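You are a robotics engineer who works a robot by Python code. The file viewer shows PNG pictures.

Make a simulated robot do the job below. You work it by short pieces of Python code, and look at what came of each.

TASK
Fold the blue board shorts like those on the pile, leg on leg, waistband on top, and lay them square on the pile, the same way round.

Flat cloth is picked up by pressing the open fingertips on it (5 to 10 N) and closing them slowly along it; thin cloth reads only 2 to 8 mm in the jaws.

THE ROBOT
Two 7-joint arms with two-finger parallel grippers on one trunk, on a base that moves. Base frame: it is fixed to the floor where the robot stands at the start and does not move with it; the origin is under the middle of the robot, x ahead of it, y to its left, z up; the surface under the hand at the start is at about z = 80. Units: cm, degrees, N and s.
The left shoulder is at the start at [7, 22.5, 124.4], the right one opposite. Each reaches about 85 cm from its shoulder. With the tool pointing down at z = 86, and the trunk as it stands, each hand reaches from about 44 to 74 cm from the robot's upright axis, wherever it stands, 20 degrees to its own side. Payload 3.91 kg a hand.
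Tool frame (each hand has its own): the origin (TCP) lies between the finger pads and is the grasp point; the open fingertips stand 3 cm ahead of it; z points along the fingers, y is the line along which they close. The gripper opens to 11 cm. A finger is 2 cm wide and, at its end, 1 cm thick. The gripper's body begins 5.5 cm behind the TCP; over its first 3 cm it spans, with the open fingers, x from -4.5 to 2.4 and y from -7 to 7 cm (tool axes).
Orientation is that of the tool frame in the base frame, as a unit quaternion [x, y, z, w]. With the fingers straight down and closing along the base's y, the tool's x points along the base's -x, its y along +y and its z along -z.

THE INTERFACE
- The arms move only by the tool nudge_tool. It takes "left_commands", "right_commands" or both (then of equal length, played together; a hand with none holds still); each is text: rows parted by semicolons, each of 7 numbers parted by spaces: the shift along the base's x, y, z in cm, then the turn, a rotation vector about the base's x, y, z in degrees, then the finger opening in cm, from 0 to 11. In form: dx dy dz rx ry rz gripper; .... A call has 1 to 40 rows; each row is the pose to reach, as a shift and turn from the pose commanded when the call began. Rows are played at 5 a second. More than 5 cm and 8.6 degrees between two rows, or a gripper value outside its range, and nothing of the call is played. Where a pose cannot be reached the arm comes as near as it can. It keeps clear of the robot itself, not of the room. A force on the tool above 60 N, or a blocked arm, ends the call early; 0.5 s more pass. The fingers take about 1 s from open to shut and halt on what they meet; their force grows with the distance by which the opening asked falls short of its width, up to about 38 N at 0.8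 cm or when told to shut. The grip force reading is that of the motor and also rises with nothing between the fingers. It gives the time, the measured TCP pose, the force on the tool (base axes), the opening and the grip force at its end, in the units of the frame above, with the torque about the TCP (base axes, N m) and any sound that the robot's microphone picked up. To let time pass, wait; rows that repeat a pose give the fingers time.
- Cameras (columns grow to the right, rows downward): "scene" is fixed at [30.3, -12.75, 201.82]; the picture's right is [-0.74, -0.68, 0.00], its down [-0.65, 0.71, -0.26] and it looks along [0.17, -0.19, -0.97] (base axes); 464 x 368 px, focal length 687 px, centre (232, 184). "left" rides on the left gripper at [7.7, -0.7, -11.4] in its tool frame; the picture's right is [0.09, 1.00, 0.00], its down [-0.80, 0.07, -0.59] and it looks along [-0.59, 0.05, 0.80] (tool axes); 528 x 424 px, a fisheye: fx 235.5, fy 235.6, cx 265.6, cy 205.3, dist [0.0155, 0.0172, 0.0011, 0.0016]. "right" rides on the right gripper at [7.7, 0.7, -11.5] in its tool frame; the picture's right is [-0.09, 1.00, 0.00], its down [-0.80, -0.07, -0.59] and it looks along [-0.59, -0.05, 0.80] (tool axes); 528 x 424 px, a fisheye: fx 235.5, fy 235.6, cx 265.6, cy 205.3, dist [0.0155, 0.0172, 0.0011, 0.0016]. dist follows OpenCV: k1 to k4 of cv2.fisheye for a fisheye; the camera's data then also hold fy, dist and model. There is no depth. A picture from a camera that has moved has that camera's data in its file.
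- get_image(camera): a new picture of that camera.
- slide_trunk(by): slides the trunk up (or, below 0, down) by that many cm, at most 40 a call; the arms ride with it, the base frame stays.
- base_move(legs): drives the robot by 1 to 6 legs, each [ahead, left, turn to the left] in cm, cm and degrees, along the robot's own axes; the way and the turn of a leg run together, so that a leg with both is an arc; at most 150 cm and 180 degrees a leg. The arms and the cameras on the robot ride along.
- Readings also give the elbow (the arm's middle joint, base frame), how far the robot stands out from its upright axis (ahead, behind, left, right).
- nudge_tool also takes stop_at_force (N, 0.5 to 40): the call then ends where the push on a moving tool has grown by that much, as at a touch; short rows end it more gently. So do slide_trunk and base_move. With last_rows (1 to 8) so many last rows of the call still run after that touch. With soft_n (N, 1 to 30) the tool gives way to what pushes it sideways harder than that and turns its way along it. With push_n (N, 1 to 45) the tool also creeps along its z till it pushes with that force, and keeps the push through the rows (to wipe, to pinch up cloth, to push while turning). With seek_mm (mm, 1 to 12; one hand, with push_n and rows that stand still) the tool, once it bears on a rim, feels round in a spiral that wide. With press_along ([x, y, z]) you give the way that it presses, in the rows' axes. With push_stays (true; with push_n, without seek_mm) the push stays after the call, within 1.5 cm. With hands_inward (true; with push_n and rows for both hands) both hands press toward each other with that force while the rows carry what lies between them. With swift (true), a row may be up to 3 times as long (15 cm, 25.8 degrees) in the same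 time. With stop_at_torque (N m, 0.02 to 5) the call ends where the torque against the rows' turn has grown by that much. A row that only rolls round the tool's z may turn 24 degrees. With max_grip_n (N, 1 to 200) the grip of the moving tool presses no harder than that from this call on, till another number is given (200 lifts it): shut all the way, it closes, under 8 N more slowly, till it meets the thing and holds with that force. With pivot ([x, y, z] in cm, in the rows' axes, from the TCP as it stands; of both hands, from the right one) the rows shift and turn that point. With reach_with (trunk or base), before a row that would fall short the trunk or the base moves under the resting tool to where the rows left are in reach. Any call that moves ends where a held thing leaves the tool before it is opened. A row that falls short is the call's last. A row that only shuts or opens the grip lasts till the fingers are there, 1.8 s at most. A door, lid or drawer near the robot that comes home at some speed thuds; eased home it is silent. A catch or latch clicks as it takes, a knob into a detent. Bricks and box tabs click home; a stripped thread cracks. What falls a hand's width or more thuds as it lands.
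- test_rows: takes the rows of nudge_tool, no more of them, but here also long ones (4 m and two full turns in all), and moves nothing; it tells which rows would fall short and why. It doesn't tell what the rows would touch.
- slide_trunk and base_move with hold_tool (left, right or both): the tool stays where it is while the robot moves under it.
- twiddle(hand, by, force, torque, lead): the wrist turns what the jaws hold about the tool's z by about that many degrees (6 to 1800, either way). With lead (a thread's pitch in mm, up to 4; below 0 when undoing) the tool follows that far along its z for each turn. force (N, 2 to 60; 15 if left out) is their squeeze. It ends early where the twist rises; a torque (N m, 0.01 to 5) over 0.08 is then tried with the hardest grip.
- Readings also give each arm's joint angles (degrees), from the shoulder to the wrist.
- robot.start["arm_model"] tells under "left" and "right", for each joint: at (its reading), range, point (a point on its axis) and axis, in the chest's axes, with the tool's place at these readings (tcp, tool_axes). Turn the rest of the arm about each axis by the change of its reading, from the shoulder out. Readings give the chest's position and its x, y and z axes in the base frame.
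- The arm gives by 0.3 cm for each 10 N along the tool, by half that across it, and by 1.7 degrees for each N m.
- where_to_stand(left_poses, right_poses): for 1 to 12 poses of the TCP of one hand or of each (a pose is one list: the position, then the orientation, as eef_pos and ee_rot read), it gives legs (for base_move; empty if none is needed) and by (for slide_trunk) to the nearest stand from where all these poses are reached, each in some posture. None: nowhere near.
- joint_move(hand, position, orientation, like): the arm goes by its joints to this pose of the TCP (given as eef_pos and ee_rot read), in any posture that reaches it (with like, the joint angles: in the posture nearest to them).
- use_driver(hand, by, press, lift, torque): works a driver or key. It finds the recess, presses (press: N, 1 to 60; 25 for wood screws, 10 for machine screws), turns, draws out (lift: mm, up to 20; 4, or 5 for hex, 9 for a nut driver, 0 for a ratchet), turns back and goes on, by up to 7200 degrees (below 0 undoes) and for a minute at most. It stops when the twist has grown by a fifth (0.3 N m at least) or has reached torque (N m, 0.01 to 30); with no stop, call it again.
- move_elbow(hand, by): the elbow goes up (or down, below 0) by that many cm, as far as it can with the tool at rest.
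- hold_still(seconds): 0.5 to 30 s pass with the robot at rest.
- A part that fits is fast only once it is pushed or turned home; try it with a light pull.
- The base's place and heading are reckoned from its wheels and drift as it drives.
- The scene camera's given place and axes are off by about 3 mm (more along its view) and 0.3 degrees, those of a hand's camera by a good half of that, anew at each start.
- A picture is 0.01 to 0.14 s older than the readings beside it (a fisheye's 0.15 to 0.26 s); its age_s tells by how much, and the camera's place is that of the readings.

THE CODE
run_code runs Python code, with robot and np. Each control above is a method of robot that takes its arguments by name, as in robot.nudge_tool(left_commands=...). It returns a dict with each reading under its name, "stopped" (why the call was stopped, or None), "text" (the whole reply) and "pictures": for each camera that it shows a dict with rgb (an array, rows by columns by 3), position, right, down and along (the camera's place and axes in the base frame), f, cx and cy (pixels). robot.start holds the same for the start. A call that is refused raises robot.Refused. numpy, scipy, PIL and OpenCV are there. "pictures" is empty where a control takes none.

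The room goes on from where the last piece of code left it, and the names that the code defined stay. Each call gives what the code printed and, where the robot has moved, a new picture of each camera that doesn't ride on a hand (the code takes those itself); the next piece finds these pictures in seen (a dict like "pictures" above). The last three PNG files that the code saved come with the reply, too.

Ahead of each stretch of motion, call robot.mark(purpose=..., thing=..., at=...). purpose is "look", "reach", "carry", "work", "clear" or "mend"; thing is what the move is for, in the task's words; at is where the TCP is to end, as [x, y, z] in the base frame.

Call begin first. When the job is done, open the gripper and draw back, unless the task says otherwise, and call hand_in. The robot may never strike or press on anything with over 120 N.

Request:
begin()

```text
The code runs in /workdir/runs/start0.
time: 0.0
left_eef_pos: [37.19, -5.53, 106.85]
left_ee_rot: [0.002, 1.0, 0.0, 0.002]
left_wrist_force: [0.0, 0.0, 0.0]
left_torque: [0.0, 0.0, 0.0]
left_width: 10.98
left_gripper_force: 0.1
left_joint angles: [149.7, -3.8, -127.2, 113.6, -28.8, 39.5, -150.2]
left_elbow: [23.1, 18.9, 149.6]
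right_eef_pos: [37.21, -49.07, 108.95]
right_ee_rot: [-0.001, 1.0, -0.002, 0.0]
right_wrist_force: [0.0, 0.0, 0.0]
right_torque: [0.0, 0.0, 0.0]
right_width: 10.98
right_gripper_force: 0.1
right_joint angles: [6.9, 125.6, -13.0, 110.6, -71.5, 30.3, 109.5]
right_elbow: [6.9, -47.1, 141.7]
trunk travel left (down, up): [-73.9, 20.1]
robot x, y, heading: [-0.24, -0.1, -0.1]
stands out: [42.0, 26.0, 28.0, 56.0]
chest position: [1.29, -1.22, 124.51]
chest axes: [[0.9999, 0.0001, -0.0104], [0.0, 1.0, 0.0098], [0.0104, -0.0098, 0.9999]]
at 0 s; pictures: scene
```

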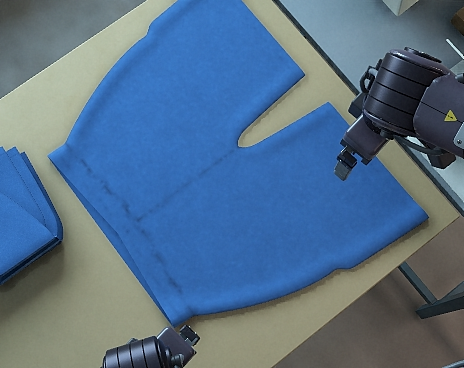

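```python
import numpy as np, cv2
from PIL import Image
print(robot.start.keys())
P={}
for c in ['scene','left','right']:
    r=robot.get_image(camera=c)
    p=r['pictures'][c]; P[c]=p
    print(c,{k:v for k,v in p.items() if k!='rgb'})
    im=Image.fromarray(p['rgb']); im.resize((im.width*2,im.height*2),Image.LANCZOS).save(c+'0.png')
print(robot.start['arm_model'])
```

```text
dict_keys(['stopped', 'text', 'time', 'left_eef_pos', 'left_ee_rot', 'left_wrist_force', 'left_torque', 'left_width', 'left_gripper_force', 'left_joint angles', 'left_elbow', 'right_eef_pos', 'right_ee_rot', 'right_wrist_force', 'right_torque', 'right_width', 'right_gripper_force', 'right_joint angles', 'right_elbow', 'trunk travel left (down, up)', 'robot x, y, heading', 'stands out', 'chest position', 'chest axes', 'pictures', 'arm_model'])
scene {'position': array([ 30.3 , -12.75, 201.82]), 'right': array([-0.7354, -0.6777,  0.    ]), 'down': array([-0.6548,  0.7105, -0.2578]), 'along': array([ 0.1747, -0.1895, -0.9662]), 'f': 686.7, 'cx': 232.0, 'cy': 184.0, 'age_s': 0.046}
left {'position': array([ 29.56,  -6.21, 118.23]), 'right': array([-0.0864,  0.9963,  0.0016]), 'down': array([0.7986, 0.0683, 0.598 ]), 'along': array([ 0.5957,  0.0529, -0.8015]), 'f': 235.5, 'cx': 265.6, 'cy': 205.3, 'fy': 235.6, 'dist': array([0.0155, 0.0172, 0.0011, 0.0016]), 'model': 'fisheye', 'age_s': 0.212}
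right {'position': array([ 29.44, -48.36, 120.41]), 'right': array([ 0.0855,  0.9963, -0.0014]), 'down': array([ 0.8005, -0.0678,  0.5956]), 'along': array([ 0.5933, -0.052 , -0.8034]), 'f': 235.5, 'cx': 265.6, 'cy': 205.3, 'fy': 235.6, 'dist': array([0.0155, 0.0172, 0.0011, 0.0016]), 'model': 'fisheye', 'age_s': 0.199}
{'left': {'at': [149.67, -3.83, -127.15, 113.56, -28.79, 39.51, -150.21], 'range': [[-66.0, 170.0], [-23.0, 147.0], [-147.0, 147.0], [2.0, 144.0], [-84.0, 84.0], [-115.0, 115.0], [-172.0, 172.0]], 'point': [[5.71, 16.72, -0.17], [5.71, 23.72, -0.24], [10.17, 23.19, 7.56], [21.55, 20.37, 25.09], [30.23, -0.57, 7.71], [34.5, -3.07, 2.07], [34.64, -3.18, -3.43]], 'axis': [[-0.0001, -1.0, 0.0098], [-0.8684, 0.0049, 0.4959], [-0.4948, 0.0583, -0.867], [0.7121, 0.599, -0.3662], [-0.6527, 0.3727, -0.6596], [0.4995, 0.8663, -0.0048], [-0.0243, 0.0195, 0.9995]], 'slides': [False, False, False, False, False, False, False], 'tcp': [34.96, -3.44, -16.92], 'tool_axes': [[-0.9997, 0.0028, -0.0244], [0.0033, 0.9998, -0.0194], [0.0243, -0.0195, -0.9995]]}, 'right': {'at': [6.86, 125.65, -13.05, 110.63, -71.53, 30.31, 109.48], 'range': [[-66.0, 170.0], [-23.0, 147.0], [-147.0, 147.0], [2.0, 144.0], [-84.0, 84.0], [-115.0, 115.0], [-172.0, 172.0]], 'point': [[5.71, -14.28, 0.13], [5.71, -21.28, 0.2], [5.03, -28.54, 5.47], [5.42, -45.75, 17.66], [33.13, -42.78, 11.39], [34.53, -46.5, 5.03], [34.65, -46.62, -0.47]], 'axis': [[-0.0001, -1.0, 0.0098], [-0.9916, -0.0012, -0.1297], [-0.0757, -0.8069, 0.5858], [0.1213, 0.5757, 0.8086], [0.2779, -0.8018, 0.5291], [0.9423, 0.3346, 0.0122], [0.021, -0.0229, -0.9995]], 'slides': [False, False, False, False, False, False, False], 'tcp': [34.93, -46.93, -13.96], 'tool_axes': [[-0.9998, -0.0013, -0.021], [-0.0008, 0.9997, -0.0229], [0.021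, -0.0229, -0.9995]]}}
at 0 s; pictures: scene0.png, left0.png, right0.png
```

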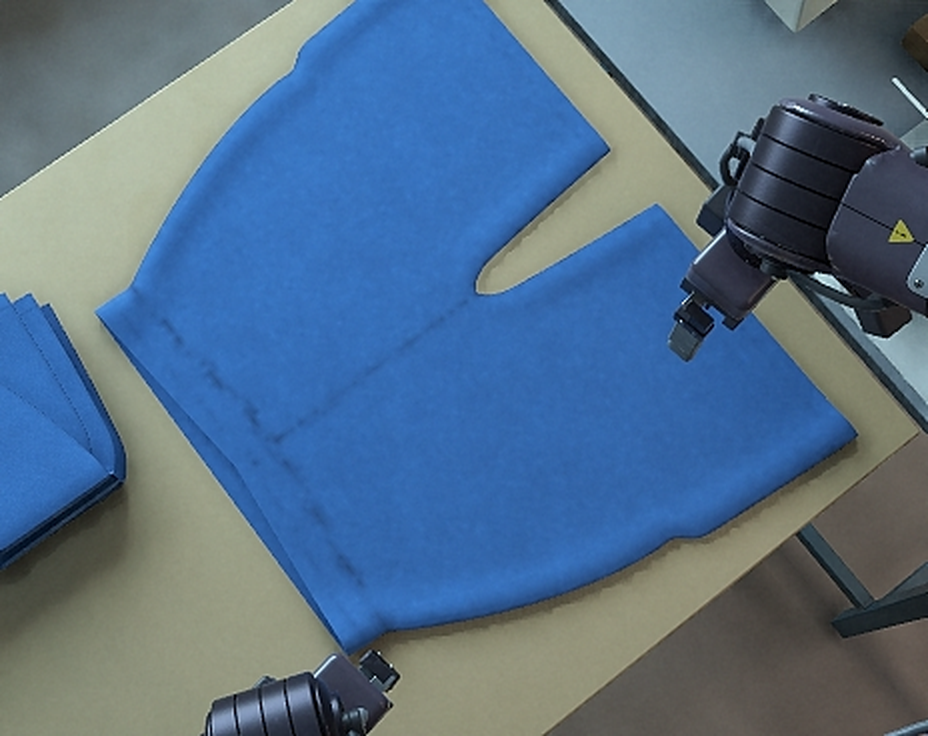

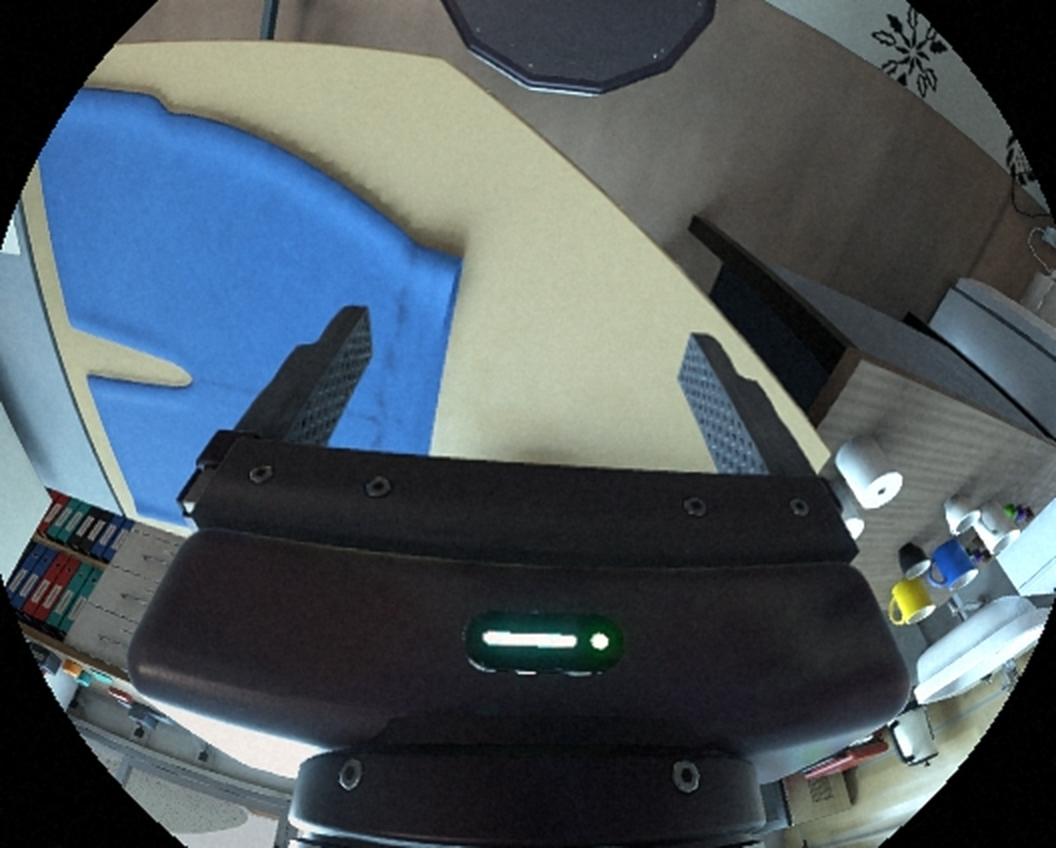

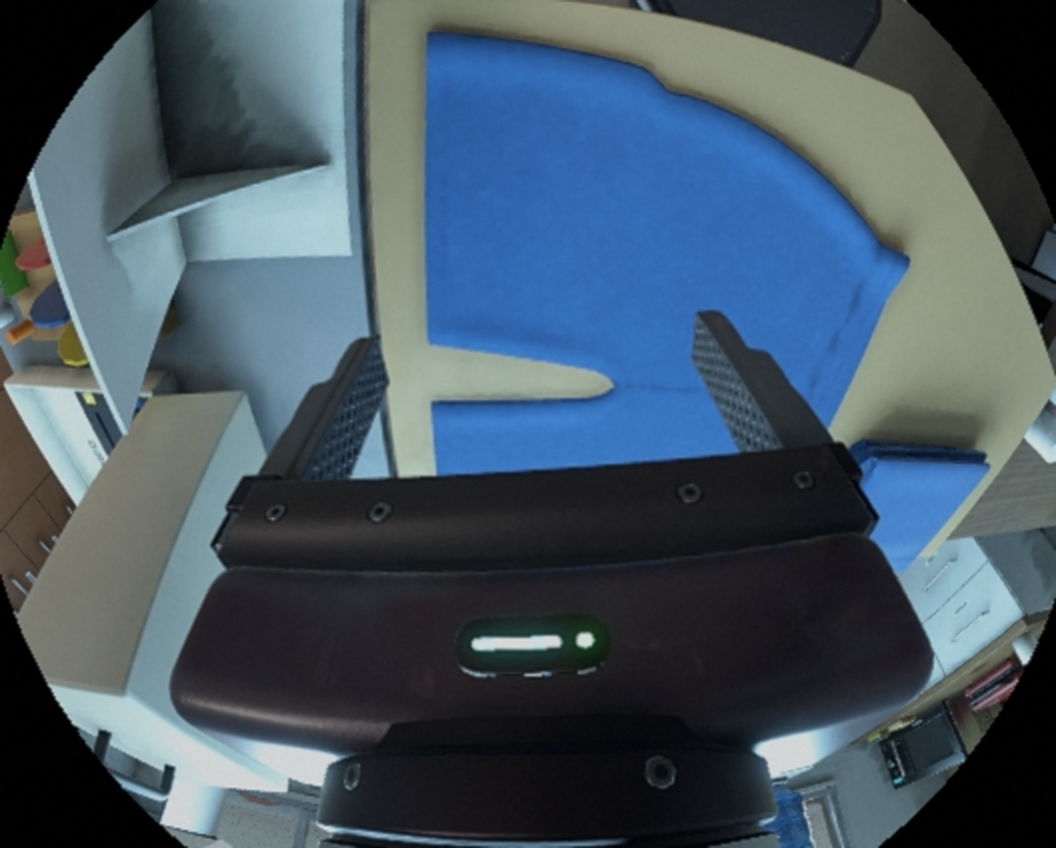

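```python
def proj(p,X):
    X=np.asarray(X,float); d=X-p['position']
    x=d@p['right']; y=d@p['down']; z=d@p['along']
    if p.get('model')=='fisheye':
        r=np.hypot(x,y); th=np.arctan2(r,z); k=p['dist']
        td=th*(1+k[0]*th**2+k[1]*th**4+k[2]*th**6+k[3]*th**8)
        s=td/np.maximum(r,1e-9)
        return np.stack([p['f']*x*s+p['cx'],p['fy']*y*s+p['cy']],-1)
    return np.stack([p['f']*x/z+p['cx'],p['f']*y/z+p['cy']],-1)
def ray(p,u,v):
    a=(u-p['cx'])/p['f']; b=(v-p['cy'])/p.get('fy',p['f'])
    if p.get('model')=='fisheye':
        td=np.hypot(a,b); th=td; k=p['dist']
        for i in range(30):
            f=th*(1+k[0]*th**2+k[1]*th**4+k[2]*th**6+k[3]*th**8)-td
            th-=f/(1+3*k[0]*th**2+5*k[1]*th**4+7*k[2]*th**6+9*k[3]*th**8)
        s=np.sin(th)/max(td,1e-9)
        d=a*s*p['right']+b*s*p['down']+np.cos(th)*p['along']
    else: d=a*p['right']+b*p['down']+p['along']
    return d/np.linalg.norm(d)
def bp(p,u,v,z=80):
    d=ray(p,u,v); return p['position']+d*(z-p['position'][2])/d[2]
def tri(*obs):
    A=np.zeros((3,3));b=np.zeros(3)
    for p,u,v in obs:
        d=ray(p,u,v);M=np.eye(3)-np.outer(d,d);A+=M;b+=M@p['position']
    X=np.linalg.solve(A,b)
    return X,[np.round(proj(p,X)-[u,v],1) for p,u,v in obs]
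def ortho(p,z=80,xr=(10,110),yr=(-80,50),s=8,name=None,grid=10):
    xs=np.arange(xr[1],xr[0],-1/s); ys=np.arange(yr[1],yr[0],-1/s)
    Y,X=np.meshgrid(ys,xs)
    uv=proj(p,np.stack([X,Y,np.full_like(X,z)],-1)).astype(np.float32)
    im=cv2.remap(p['rgb'],uv[...,0],uv[...,1],cv2.INTER_CUBIC)
    im=np.ascontiguousarray(im)
    if grid:
        ov=im.copy()
        for x in range(int(np.ceil(xr[0]/grid)*grid),int(xr[1])+1,grid):
            r=int(round((xr[1]-x)*s)); cv2.line(ov,(0,r),(im.shape[1],r),(255,255,255),1); cv2.putText(im,str(x),(2,r-2),0,0.45,(255,255,0),1);cv2.putText(ov,str(x),(2,r-2),0,0.45,(255,255,0),1)
        for y in range(int(np.ceil(yr[0]/grid)*grid),int(yr[1])+1,grid):
            c=int(round((yr[1]-y)*s)); cv2.line(ov,(c,0),(c,im.shape[0]),(255,255,255),1); cv2.putText(im,str(y),(c+2,12),0,0.45,(255,255,0),1);cv2.putText(ov,str(y),(c+2,12),0,0.45,(255,255,0),1)
        im=cv2.addWeighted(im,0.7,ov,0.3,0)
    if name: Image.fromarray(im).save(name)
    return im
ortho(P['scene'],name='o_s.png');ortho(P['left'],name='o_l.png');ortho(P['right'],name='o_r.png');
```

```text
at 0 s; pictures: o_s.png, o_l.png, o_r.png
```

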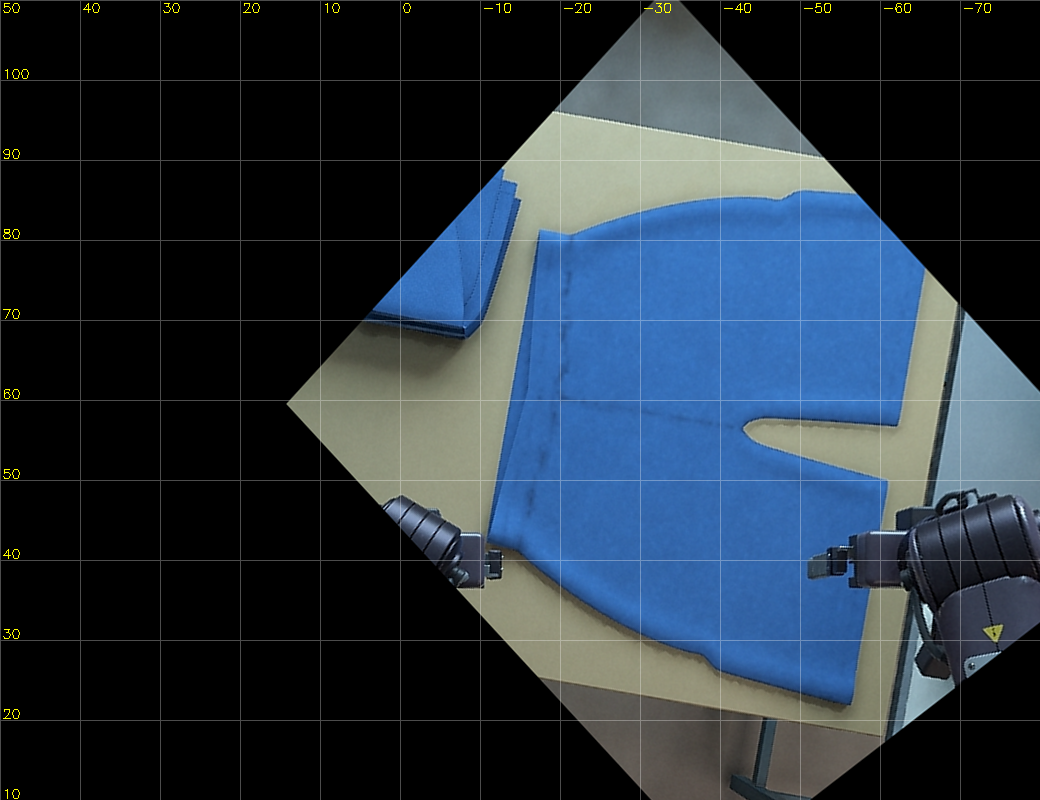

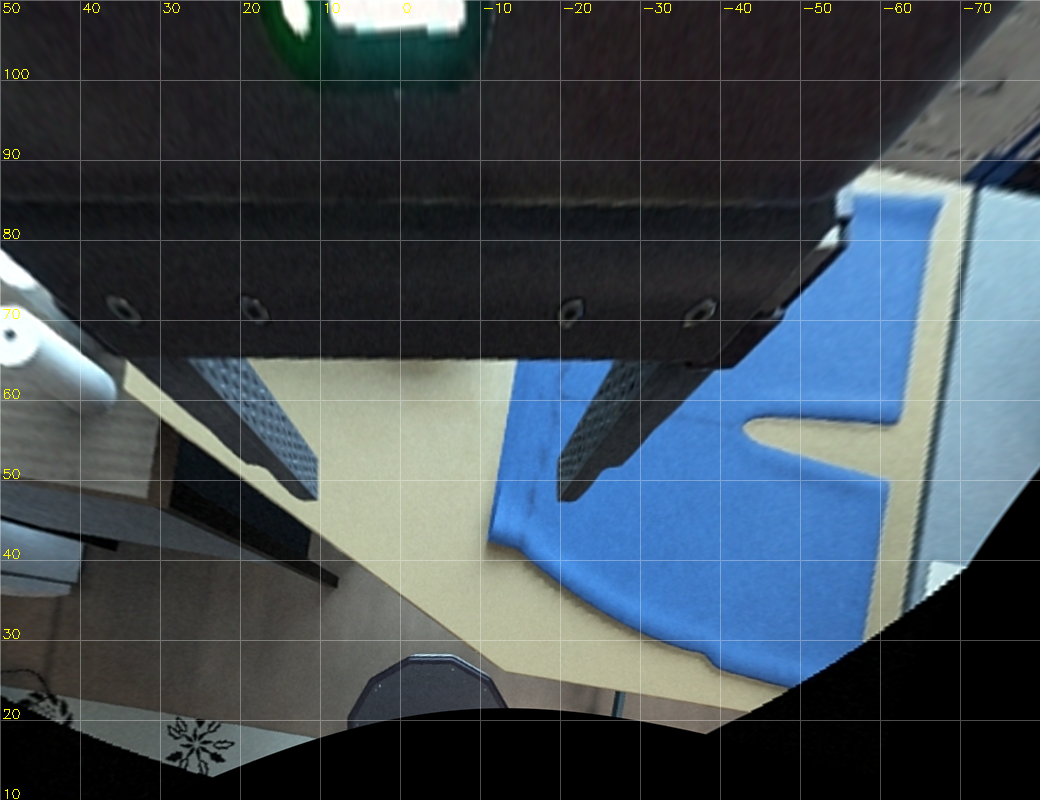

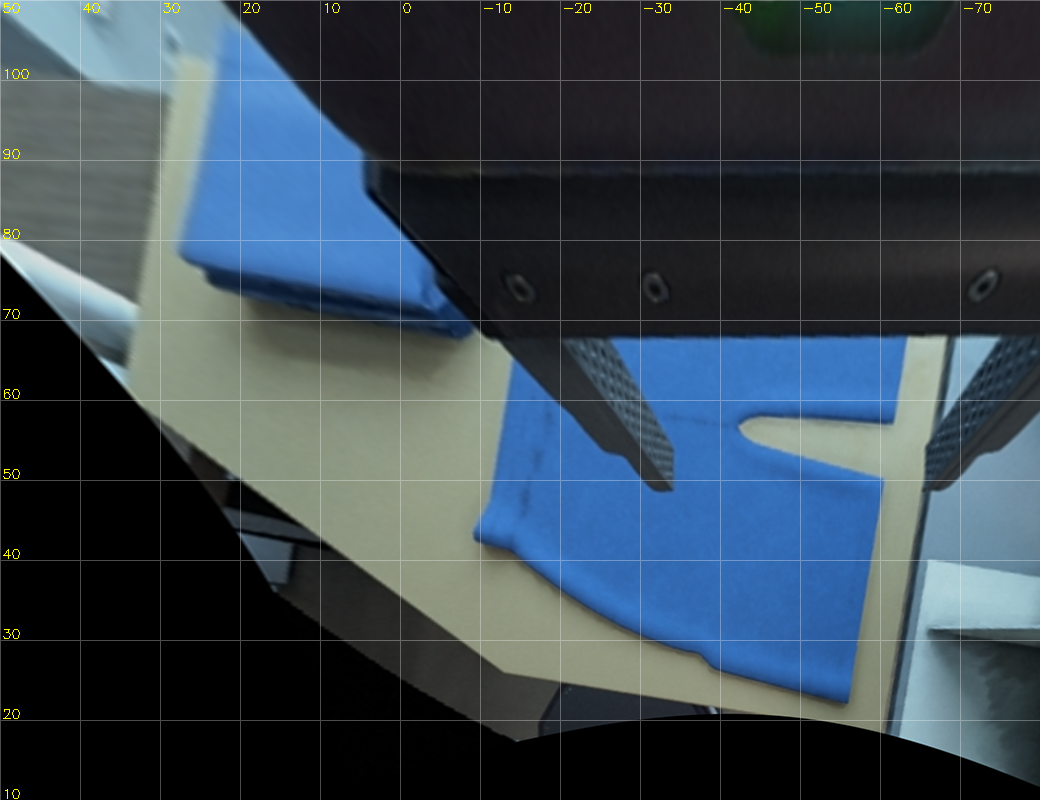

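```python
def avg(c,n=6):
    ps=[robot.get_image(camera=c)['pictures'][c] for i in range(n)]
    p=dict(ps[-1]); p['rgb']=np.mean([q['rgb'].astype(float) for q in ps],0).round().astype(np.uint8); return p
def crop(p,box,k,name,gain=1.0):
    im=Image.fromarray(np.clip(p['rgb'].astype(float)*gain,0,255).astype(np.uint8)).crop(box); im.resize((im.width*k,im.height*k),Image.BICUBIC).save(name)
for c in P: P[c]=avg(c)
crop(P['scene'],(0,130,110,310),6,'a.png',1.3)
crop(P['right'],(400,190,528,310),8,'b.png',1.3)
crop(P['scene'],(30,120,230,340),5,'c.png',1.3)
```

```text
at 0 s; pictures: a.png, b.png, c.png
```

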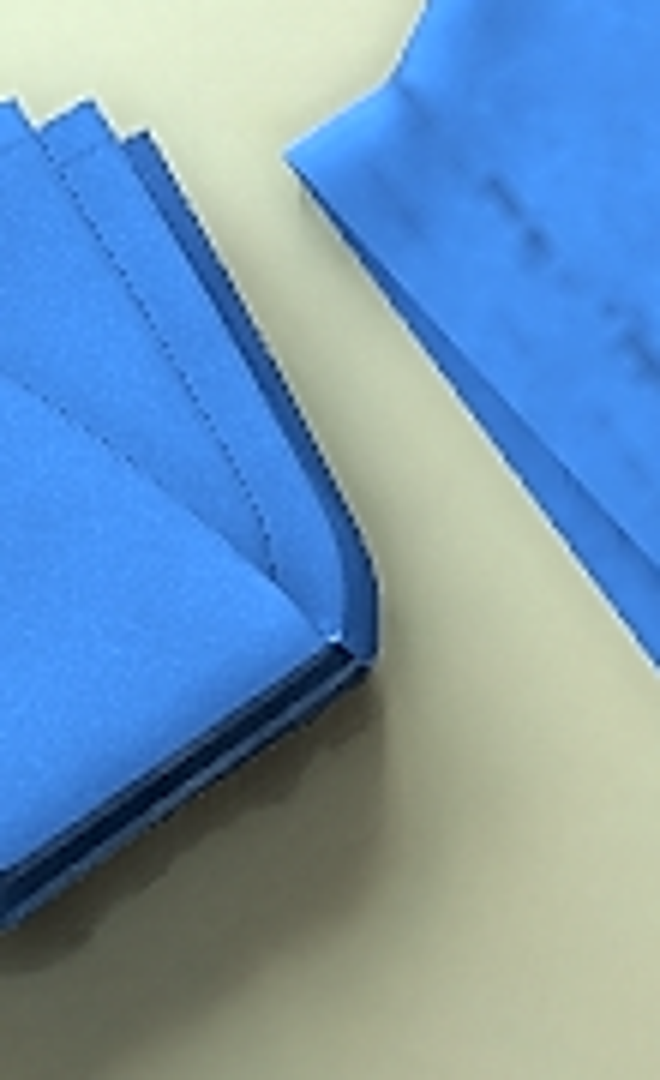

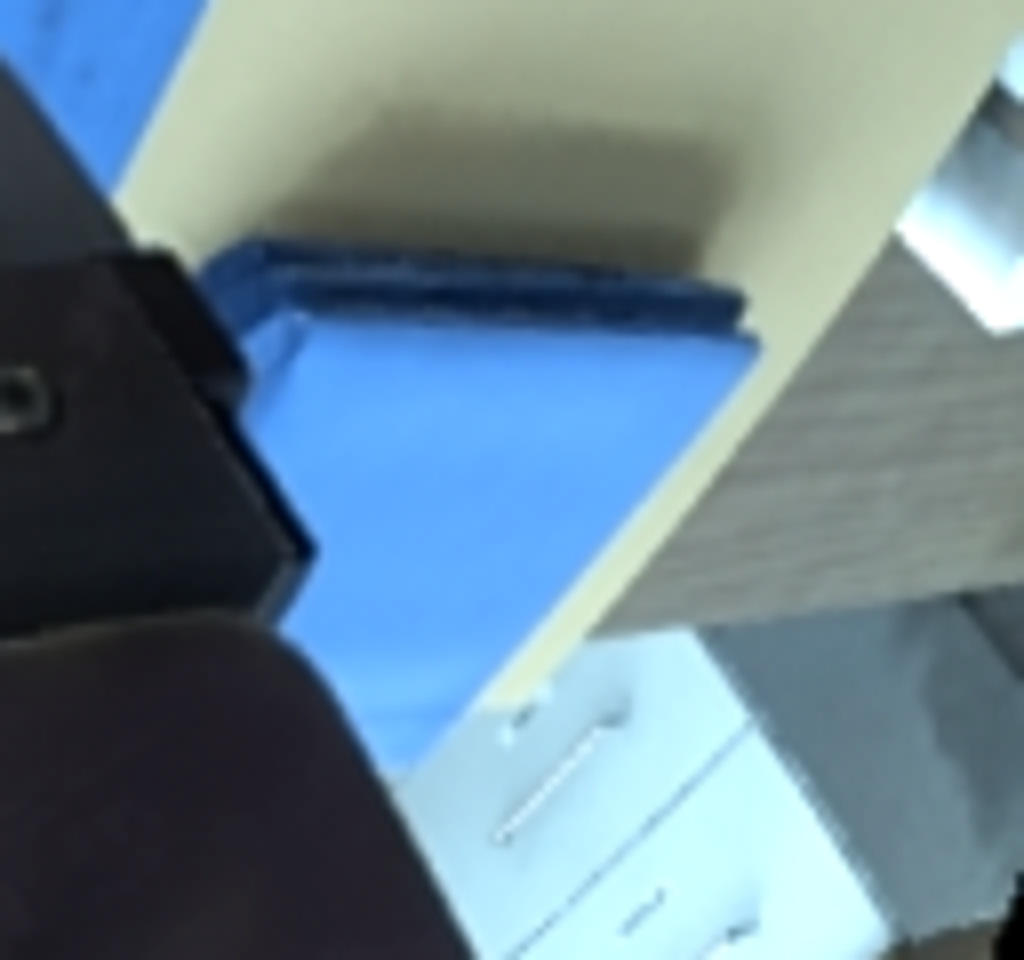

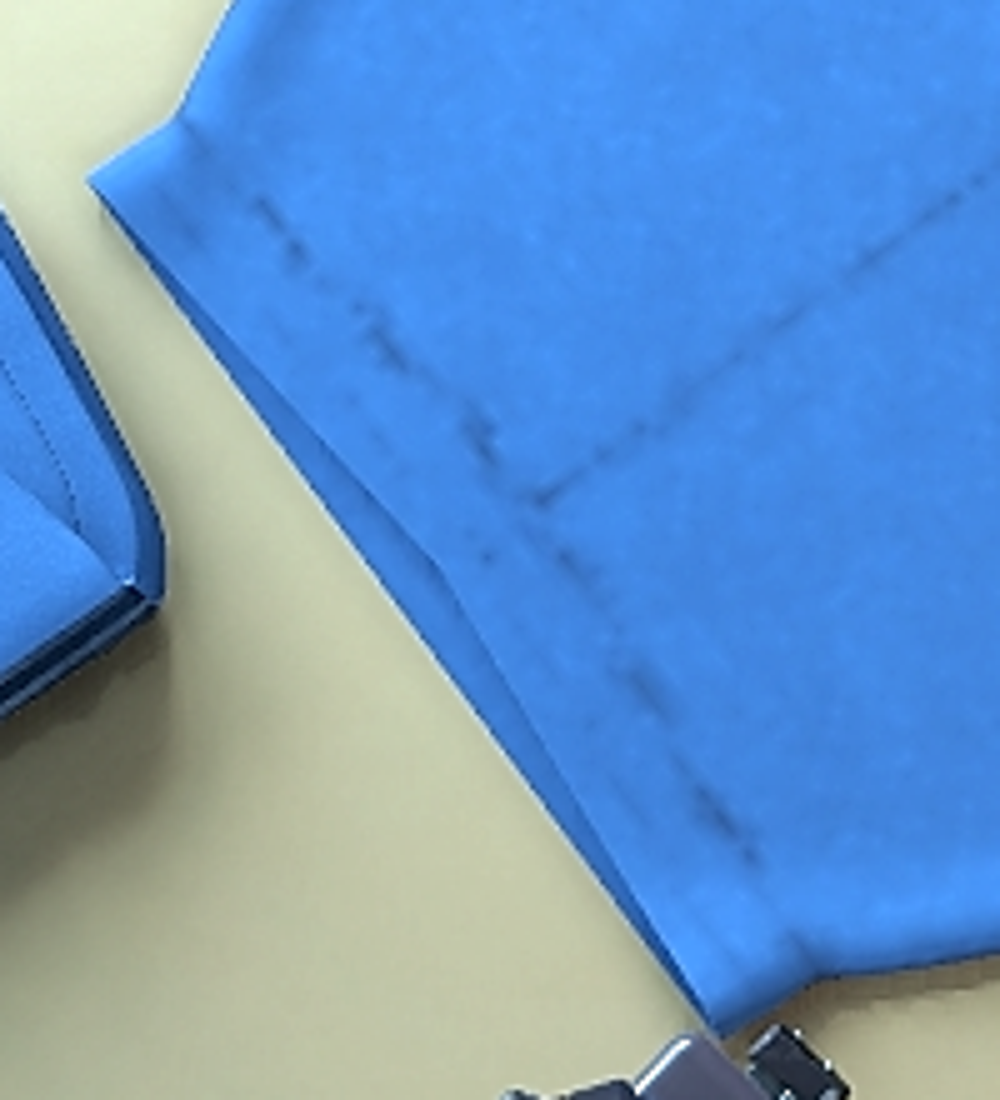

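```python
S,L,R=P['scene'],P['left'],P['right']
np.set_printoptions(precision=2,suppress=True)
print('crotch',tri((S,238.5,143.5),(L,95.5,190.5),(R,306.5,192.5)))
print('near inner hem',tri((S,329,102),(L,35.5,163),(R,214,172)))
print('far inner hem',tri((S,304.5,75),(L,44,187.5),(R,215.5,201)))
print('near hem',tri((S,428.5,217),(R,214,16)))
print('near waist',tri((S,173,326),(L,231,129.5),(R,454.5,130)))
print('table corner',tri((L,221.5,29),(R,456,47)))
print('pile near right top',tri((S,55.5,236.5),(R,437.5,229.5)))
print('pile near right bottom',tri((S,61.5,240.5),(R,432,219.5)))
for u,v in [(419,316),(464,300),(464,285),(433,302)]: print('floor',bp(S,u,v,0),bp(S,u,v,3))
for u,v in [(222,0),(236,29),(265,44),(300,47),(335,35),(356,10)]: print('base',bp(L,u,v,20),bp(L,u,v,30),bp(L,u,v,40))
crop(S,(340,200,464,368),6,'a.png',1.5)
crop(L,(100,0,400,120),4,'b.png',1.6)
crop(R,(0,0,260,300),4,'c.png',1.1)
```

```text
crotch (array([ 56.55, -42.61,  80.58]), [array([-1.5,  2. ]), array([-0.8, -0.4]), array([-1.3,  1. ])])
near inner hem (array([ 49.74, -60.43,  80.57]), [array([-1.5,  0.7]), array([-0.4,  0.5]), array([-1.1, -1. ])])
far inner hem (array([ 56.94, -61.61,  80.21]), [array([-1.8,  0.3]), array([-0.7, -0.2]), array([-0.7, -0.6])])
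near hem (array([ 22.17, -55.78,  80.9 ]), [array([-1.2, -0.1]), array([-0.9, -0.9])])
near waist (array([ 42.25, -10.78,  81.53]), [array([0.1, 1.2]), array([-0.6,  1.1]), array([-0.3, -0.2])])
table corner (array([ 26.07, -12.95,  80.21]), [array([ 0. , -0.7]), array([-0.1,  0.5])])
pile near right top (array([67.54, -8.01, 84.33]), [array([0.2, 1. ]), array([-0.4,  0.5])])
pile near right bottom (array([67.17, -8.03, 80.96]), [array([0.4, 1.7]), array([-0.7,  1. ])])
floor [  0.21 -59.93   0.  ] [  0.66 -59.23   3.  ]
floor [ -6.55 -72.4    0.  ] [ -6.   -71.51   3.  ]
floor [ -3.88 -75.85   0.  ] [ -3.37 -74.92   3.  ]
floor [ -0.27 -65.83  -0.  ] [  0.18 -65.04   3.  ]
base [  9.15 -24.09  20.  ] [ 11.23 -22.27  30.  ] [ 13.31 -20.45  40.  ]
base [ 20.69 -18.06  20.  ] [ 21.59 -16.85  30.  ] [ 22.5  -15.65  40.  ]
base [26.02 -6.59 20.  ] [26.38 -6.55 30.  ] [26.74 -6.52 40.  ]
base [25.68  6.91 20.  ] [26.07  5.57 30.  ] [26.47  4.24 40.  ]
base [18.47 19.92 20.  ] [19.59 17.26 30.  ] [20.72 14.6  40.  ]
base [ 6.41 26.79 20.  ] [ 8.76 23.43 30.  ] [11.12 20.07 40.  ]
at 0 s; pictures: a.png, b.png, c.png
```

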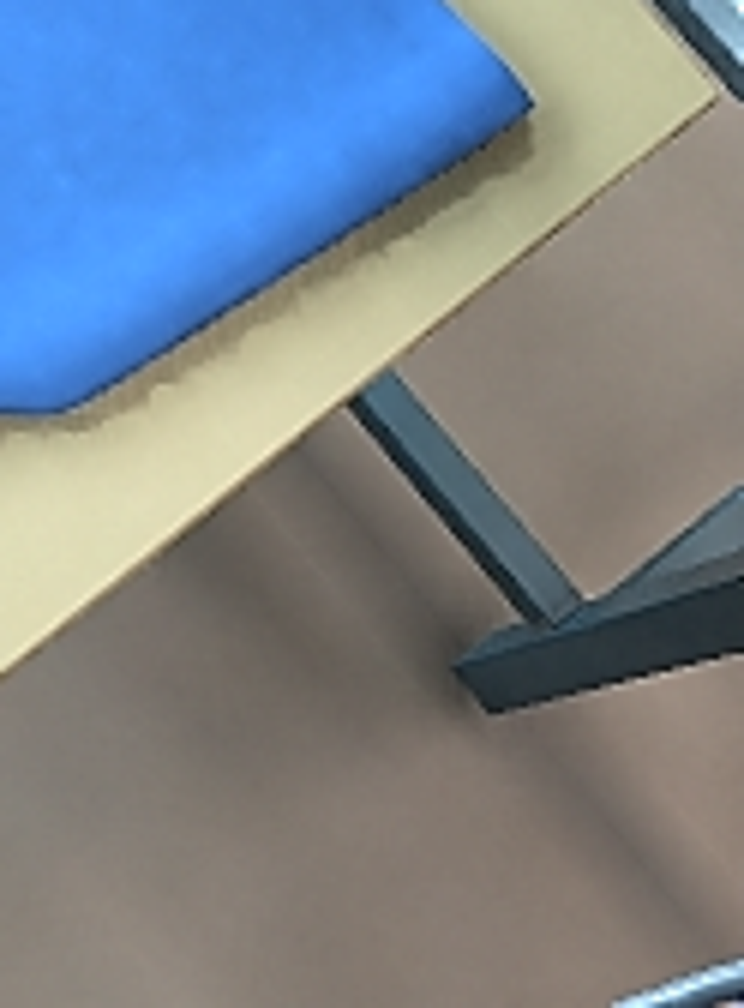

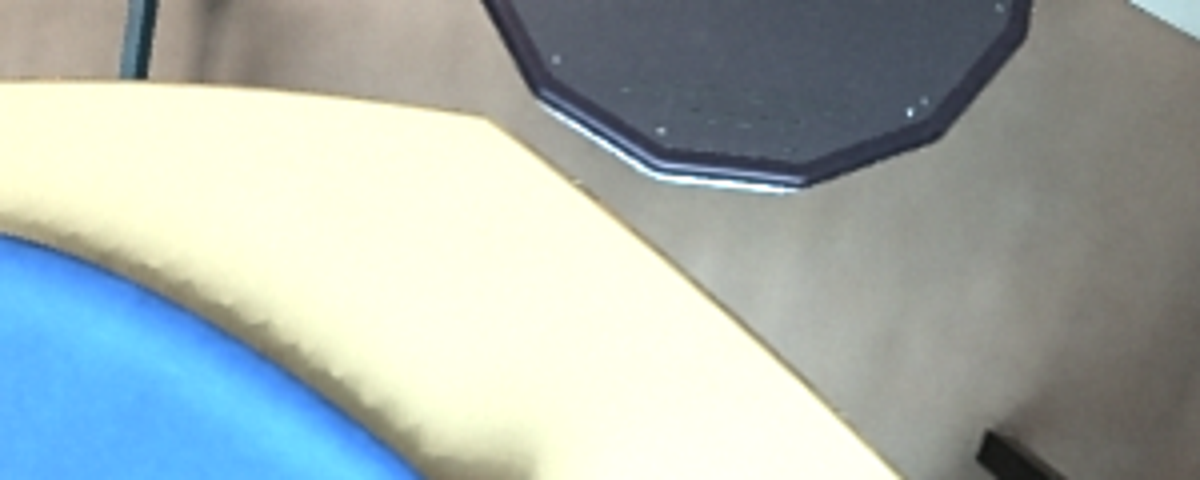

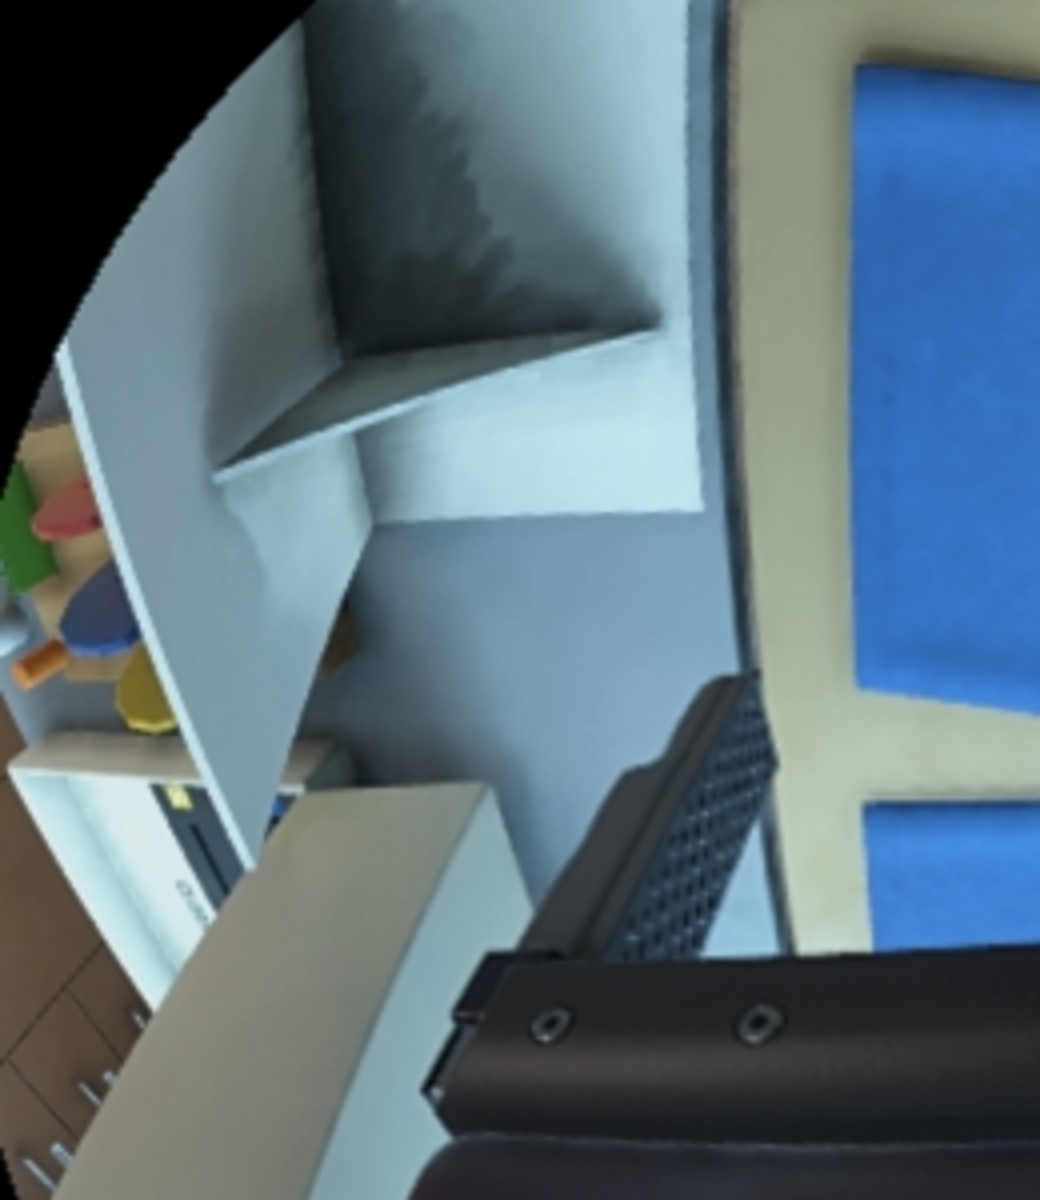

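```python
from scipy.spatial.transform import Rotation as Rot
from scipy.optimize import least_squares
AM=robot.start['arm_model']
def fk(h,q):
    m=AM[h]; T=np.eye(4); pts=[]
    for i in range(7):
        a=np.array(m['axis'][i]);a/=np.linalg.norm(a);p=np.array(m['point'][i])
        pts.append(T[:3,:3]@p+T[:3,3])
        Rr=Rot.from_rotvec(a*np.radians(q[i]-m['at'][i])).as_matrix()
        M=np.eye(4);M[:3,:3]=Rr;M[:3,3]=p-Rr@p;T=T@M
    return T[:3,:3]@np.array(m['tcp'])+T[:3,3],T[:3,:3]@np.array(m['tool_axes']).T,np.array(pts)
cp=np.array(robot.start['chest position']);CA=np.array(robot.start['chest axes']).T
for h in ['left','right']:
    p,Rm,pts=fk(h,AM[h]['at']);print(cp+CA@p,CA@Rm,cp+pts@CA.T)
# table frame
a=bp(S,428.5,217,80.9);b=bp(S,329,102,80.5);c=bp(S,304.5,75,80.5);d=bp(L,96,262,80.5)
print(a,b,c)
wn=bp(S,173,326,81.3);wf=bp(S,48,157,81.3);print(wn,wf,np.degrees(np.arctan2(*(wf-wn)[[1,0]])),np.degrees(np.arctan2(*(c-a)[[1,0]])))
for u,v in [(93,130.5),(85,89),(175,128),(122,196),(133,228)]: print('nb',bp(R,u,v,78))
print(tri((S,400,15),(R,122,196)))
for u,v,z in [(346,120,0),(690,216,0)]: pass
print(bp(L,346,111,0),bp(L,354,140,0))
```

```text
[ 36.07  -4.49 107.19] [[-1.    0.    0.01]
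 [ 0.    1.   -0.01]
 [-0.01 -0.01 -1.  ]] [[  7.    15.5  124.44]
 [  7.    22.5  124.44]
 [ 11.54  21.9  132.19]
 [ 23.1   18.91 149.57]
 [ 31.6   -1.86 131.9 ]
 [ 35.81  -4.31 126.19]
 [ 35.89  -4.36 120.69]]
[ 36.07 -48.01 109.73] [[-1.   -0.    0.01]
 [-0.    1.   -0.01]
 [-0.01 -0.01 -1.  ]] [[  7.   -15.5  124.44]
 [  7.   -22.5  124.44]
 [  6.38 -29.81 129.65]
 [  6.89 -47.14 141.66]
 [ 34.54 -44.11 135.14]
 [ 35.87 -47.77 128.72]
 [ 35.93 -47.83 123.22]]
[ 22.   -55.91  80.9 ] [ 49.63 -60.75  80.5 ] [ 56.65 -61.77  80.5 ]
[ 42.41 -10.9   81.3 ] [ 80.41 -17.27  81.3 ] -9.515916588317655 -9.590588089224765
nb [ 37.46 -86.72  78.  ]
nb [ 28.35 -85.17  78.  ]
nb [ 40.78 -66.94  78.  ]
nb [ 54.93 -86.12  78.  ]
nb [ 65.37 -87.7   78.  ]
(array([ 50.88, -81.1 ,  84.39]), [array([-3.3,  1.2]), array([-2.8, -0.5])])
[53.23 37.8   0.  ] [68.58 46.25  0.  ]
at 0 s; pictures: none, as the robot has not moved
```

```python
TH=np.radians(-9.55);U=np.array([np.cos(TH),np.sin(TH),0]);V=np.array([-np.sin(TH),np.cos(TH),0]);Z=np.array([0,0,1.])
def W(u,v,z): return u*U+v*V+z*Z
def uv(X): return np.array([X@U,X@V,X[2]])
def orthoT(p,z=80,ur=(20,105),vr=(-62,48),s=9,name=None,grid=10,gain=1.0):
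    us=np.arange(ur[1],ur[0],-1/s); vs=np.arange(vr[1],vr[0],-1/s)
    Vv,Uu=np.meshgrid(vs,us)
    X=Uu[...,None]*U+Vv[...,None]*V+z*Z
    q=proj(p,X).astype(np.float32)
    im=np.ascontiguousarray(np.clip(cv2.remap(p['rgb'],q[...,0],q[...,1],cv2.INTER_CUBIC)*gain,0,255).astype(np.uint8))
    if grid:
        ov=im.copy()
        for x in range(int(np.ceil(ur[0]/grid)*grid),int(ur[1])+1,grid):
            r=int(round((ur[1]-x)*s)); cv2.line(ov,(0,r),(im.shape[1],r),(255,255,255),1)
            for k in (im,ov): cv2.putText(k,str(x),(2,r-2),0,0.45,(255,255,0),1)
        for y in range(int(np.ceil(vr[0]/grid)*grid),int(vr[1])+1,grid):
            c=int(round((vr[1]-y)*s)); cv2.line(ov,(c,0),(c,im.shape[0]),(255,255,255),1)
            for k in (im,ov): cv2.putText(k,str(y),(c+2,12),0,0.45,(255,255,0),1)
        im=cv2.addWeighted(im,0.75,ov,0.25,0)
    if name: Image.fromarray(im).save(name)
    return im
orthoT(S,80.8,name='a.png',grid=5)
R0=Rot.from_quat([0,1,0,0])
def ori(yaw,tu=0,tv=0):
    # yaw about z from the table-aligned down pose; tu: fingers lean toward +U; tv: fingers lean toward +V
    return Rot.from_rotvec(U*np.radians(tv))*Rot.from_rotvec(-V*np.radians(tu))*Rot.from_rotvec(Z*(TH+np.radians(yaw)))*R0
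print(ori(90,30).as_matrix().T@np.array([U,V,Z]).T, ori(90,0,30).as_matrix().T@np.array([U,V,Z]).T)
st=robot.start
r=robot.test_rows(right_commands="0 0 -20 0 0 80 5; -12 -4 -25 0 0 80 5")
print(r)
```

```text
[[-0.   -1.    0.  ]
 [-0.87 -0.   -0.5 ]
 [ 0.5  -0.   -0.87]] [[-0.   -0.87 -0.5 ]
 [-1.   -0.    0.  ]
 [-0.    0.5  -0.87]]
{'stopped': None, 'text': 'every row is in reach', 'every row is in reach': '', 'pictures': {}}
at 0 s; pictures: scene, a.png
```

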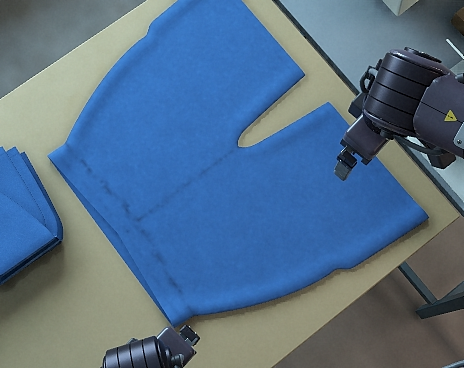

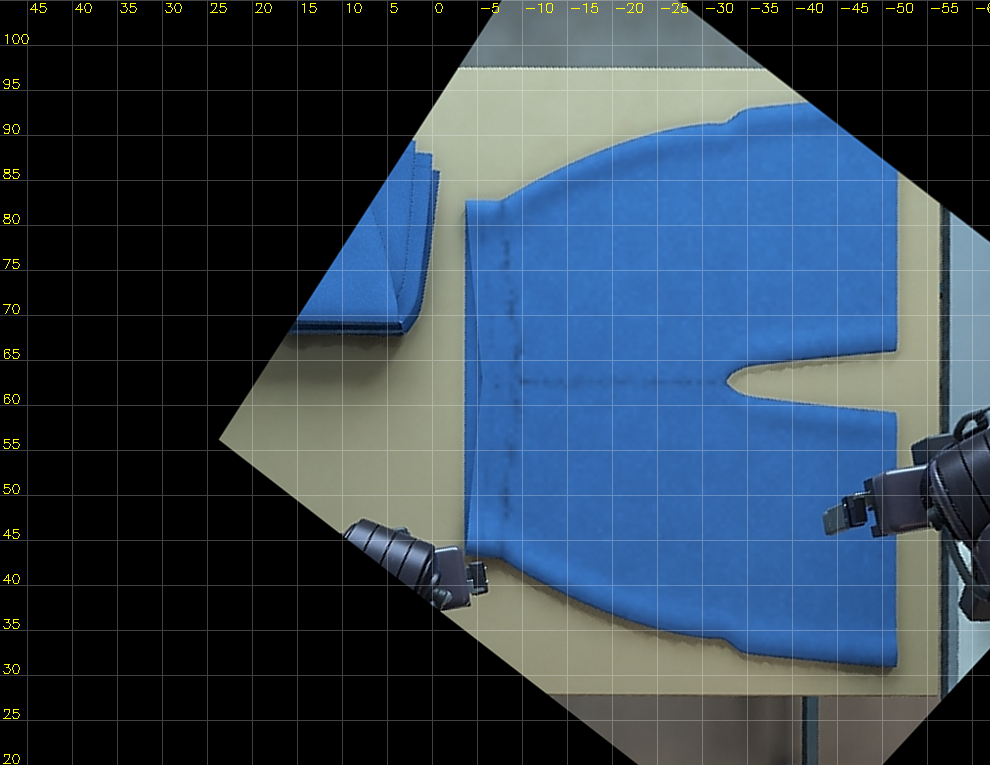

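```python
def pose(st,h): return np.array(st[h+'_eef_pos'],float),Rot.from_quat(st[h+'_ee_rot'])
def rowstr(p0,R0_,wps):
    return '; '.join(' '.join('%.3f'%x for x in [*(p-p0),*np.degrees((Rr*R0_.inv()).as_rotvec()),g]) for p,Rr,g in wps)
def emu(st,B,dz,wps):
    c=st['robot x, y, heading']; Rc=Rot.from_euler('z',c[2],degrees=True);Rb=Rot.from_euler('z',B[2],degrees=True)
    D=Rc*Rb.inv()
    return [(D.apply(p-np.array([B[0],B[1],0]))+np.array([c[0],c[1],0])-dz*Z,D*Rr,g) for p,Rr,g in wps]
def test(st,B,dz,Lw=None,Rw=None):
    kw={}
    if Lw: kw['left_commands']=rowstr(*pose(st,'left'),emu(st,B,dz,Lw))
    if Rw: kw['right_commands']=rowstr(*pose(st,'right'),emu(st,B,dz,Rw))
    try: return robot.test_rows(**kw)['text']
    except robot.Refused as e: return 'REFUSED '+str(e)
def stand(u,v,h): X=W(u,v,0); return (X[0],X[1],np.degrees(TH)+h)
def foldpath(cl,yl,yr,tilt):
    Lw=[(W(44,-7,92),ori(yl),5),(W(44,-7,83),ori(yl),5),(W(42,-7,97),ori(yl),0),(W(42,-7,108),ori(yl),0),(W(cl+8,-7,100),ori(yl,-tilt/2),0),(W(cl+18,-7,85),ori(yl,-tilt),0)]
    Rw=[(W(32.5,-48.5,92),ori(yr),5),(W(32.5,-48.5,83),ori(yr),5),(W(33,-48.5,100),ori(yr),0),(W(37,-48.5,118),ori(yr),0),(W(cl+14,-48.5,107),ori(yr,-tilt/2),0),(W(cl+30,-48.5,85),ori(yr,-tilt),0)]
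    return Lw,Rw
import time
t=time.time()
for B,dz in [(stand(0,0,9.5),0),(stand(0,-20,0),0),(stand(0,-20,0),-10)]:
  for yl,yr in [(90,90),(-90,-90)]:
    Lw,Rw=foldpath(45,yl,yr,15)
    print(np.round(B,1),dz,yl,'L',test(st,B,dz,Lw=Lw));print('    R',test(st,B,dz,Rw=Rw))
print(time.time()-t)
```

```text
[ 0.   0.  -0.1] 0 90 L left hand would fall short: row 5, 6 (row 5: joint 2, 5 at its end (1 is at the shoulder); short by 4.5 cm and 3.0 degrees; no clear posture reaches the last pose from here; it does with the base 14.1 cm ahead and -14.1 to the left; with reach_with the robot looks for a place from which the rows are in reach)
    R right hand would fall short: row 6 (row 6: joint 1, 2 at its end (1 is at the shoulder); short by 20.5 cm and 6.0 degrees; no clear posture reaches the last pose from here; it does with the base 14.1 cm ahead and -14.1 to the left; with reach_with the robot looks for a place from which the rows are in reach)
[ 0.   0.  -0.1] 0 -90 L left hand would fall short: row 1, 2, 3, 4, 5, 6 (row 1: the arm would meet the robot's body; short by 13.2 cm and 73.0 degrees; no clear posture reaches the last pose from here; it does with the base 14.1 cm ahead and -14.1 to the left; with reach_with the robot looks for a place from which the rows are in reach)
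    R right hand would fall short: row 1, 2, 3, 4, 5, 6 (row 1: joint 5, 7 at its end (1 is at the shoulder); short by 3.6 cm and 17.0 degrees; no clear posture reaches the last pose from here; it does with the base 14.1 cm ahead and -14.1 to the left; with reach_with the robot looks for a place from which the rows are in reach)
[ -3.3 -19.7  -9.6] 0 90 L left hand would fall short: row 6 (row 6: joint 3 at its end (1 is at the shoulder); short by 4.3 cm and 2.0 degrees; another posture of the arm reaches the last pose; with reach_with the robot looks for a place from which the rows are in reach)
    R right hand would fall short: row 5, 6 (row 5: joint 2, 5 at its end (1 is at the shoulder); short by 4.7 cm and 2.0 degrees; no clear posture reaches the last pose from here; it does with the base 20.0 cm ahead and 0.0 to the left; with reach_with the robot looks for a place from which the rows are in reach)
[ -3.3 -19.7  -9.6] 0 -90 L left hand would fall short: row 1, 2, 3, 4, 5, 6 (row 1: joint 3, 7 at its end (1 is at the shoulder); short by 17.5 cm and 64.0 degrees; another posture of the arm reaches the last pose; with reach_with the robot looks for a place from which the rows are in reach)
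    R right hand would fall short: row 1, 2, 3, 4, 5, 6 (row 1: joint 5, 7 at its end (1 is at the shoulder); short by 13.0 cm and 43.0 degrees; no clear posture reaches the last pose from here; it does with the base 20.0 cm ahead and 0.0 to the left; with reach_with the robot looks for a place from which the rows are in reach)
[ -3.3 -19.7  -9.6] -10 90 L left hand would fall short: row 6 (row 6: joint 3, 5 at its end (1 is at the shoulder); short by 3.5 cm and 2.0 degrees; another posture of the arm reaches the last pose; with reach_with the robot looks for a place from which the rows are in reach)
    R right hand would fall short: row 5, 6 (row 5: joint 2, 5 at its end (1 is at the shoulder); short by 17.2 cm and 6.0 degrees; no clear posture reaches the last pose from here; it does with the base 20.0 cm ahead and 0.0 to the left; with reach_with the robot looks for a place from which the rows are in reach)
[ -3.3 -19.7  -9.6] -10 -90 L left hand would fall short: row 1, 2, 3, 4, 5, 6 (row 1: joint 3, 7 at its end (1 is at the shoulder); short by 14.2 cm and 63.0 degrees; another posture of the arm reaches the last pose; with reach_with the robot looks for a place from which the rows are in reach)
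    R right hand would fall short: row 1, 2, 3, 4, 5, 6 (row 1: joint 5, 7 at its end (1 is at the shoulder); short by 10.8 cm and 44.0 degrees; no clear posture reaches the last pose from here; it does with the base 20.0 cm ahead and 0.0 to the left; with reach_with the robot looks for a place from which the rows are in reach)
4.850324392318726
at 0 s; pictures: scene
```

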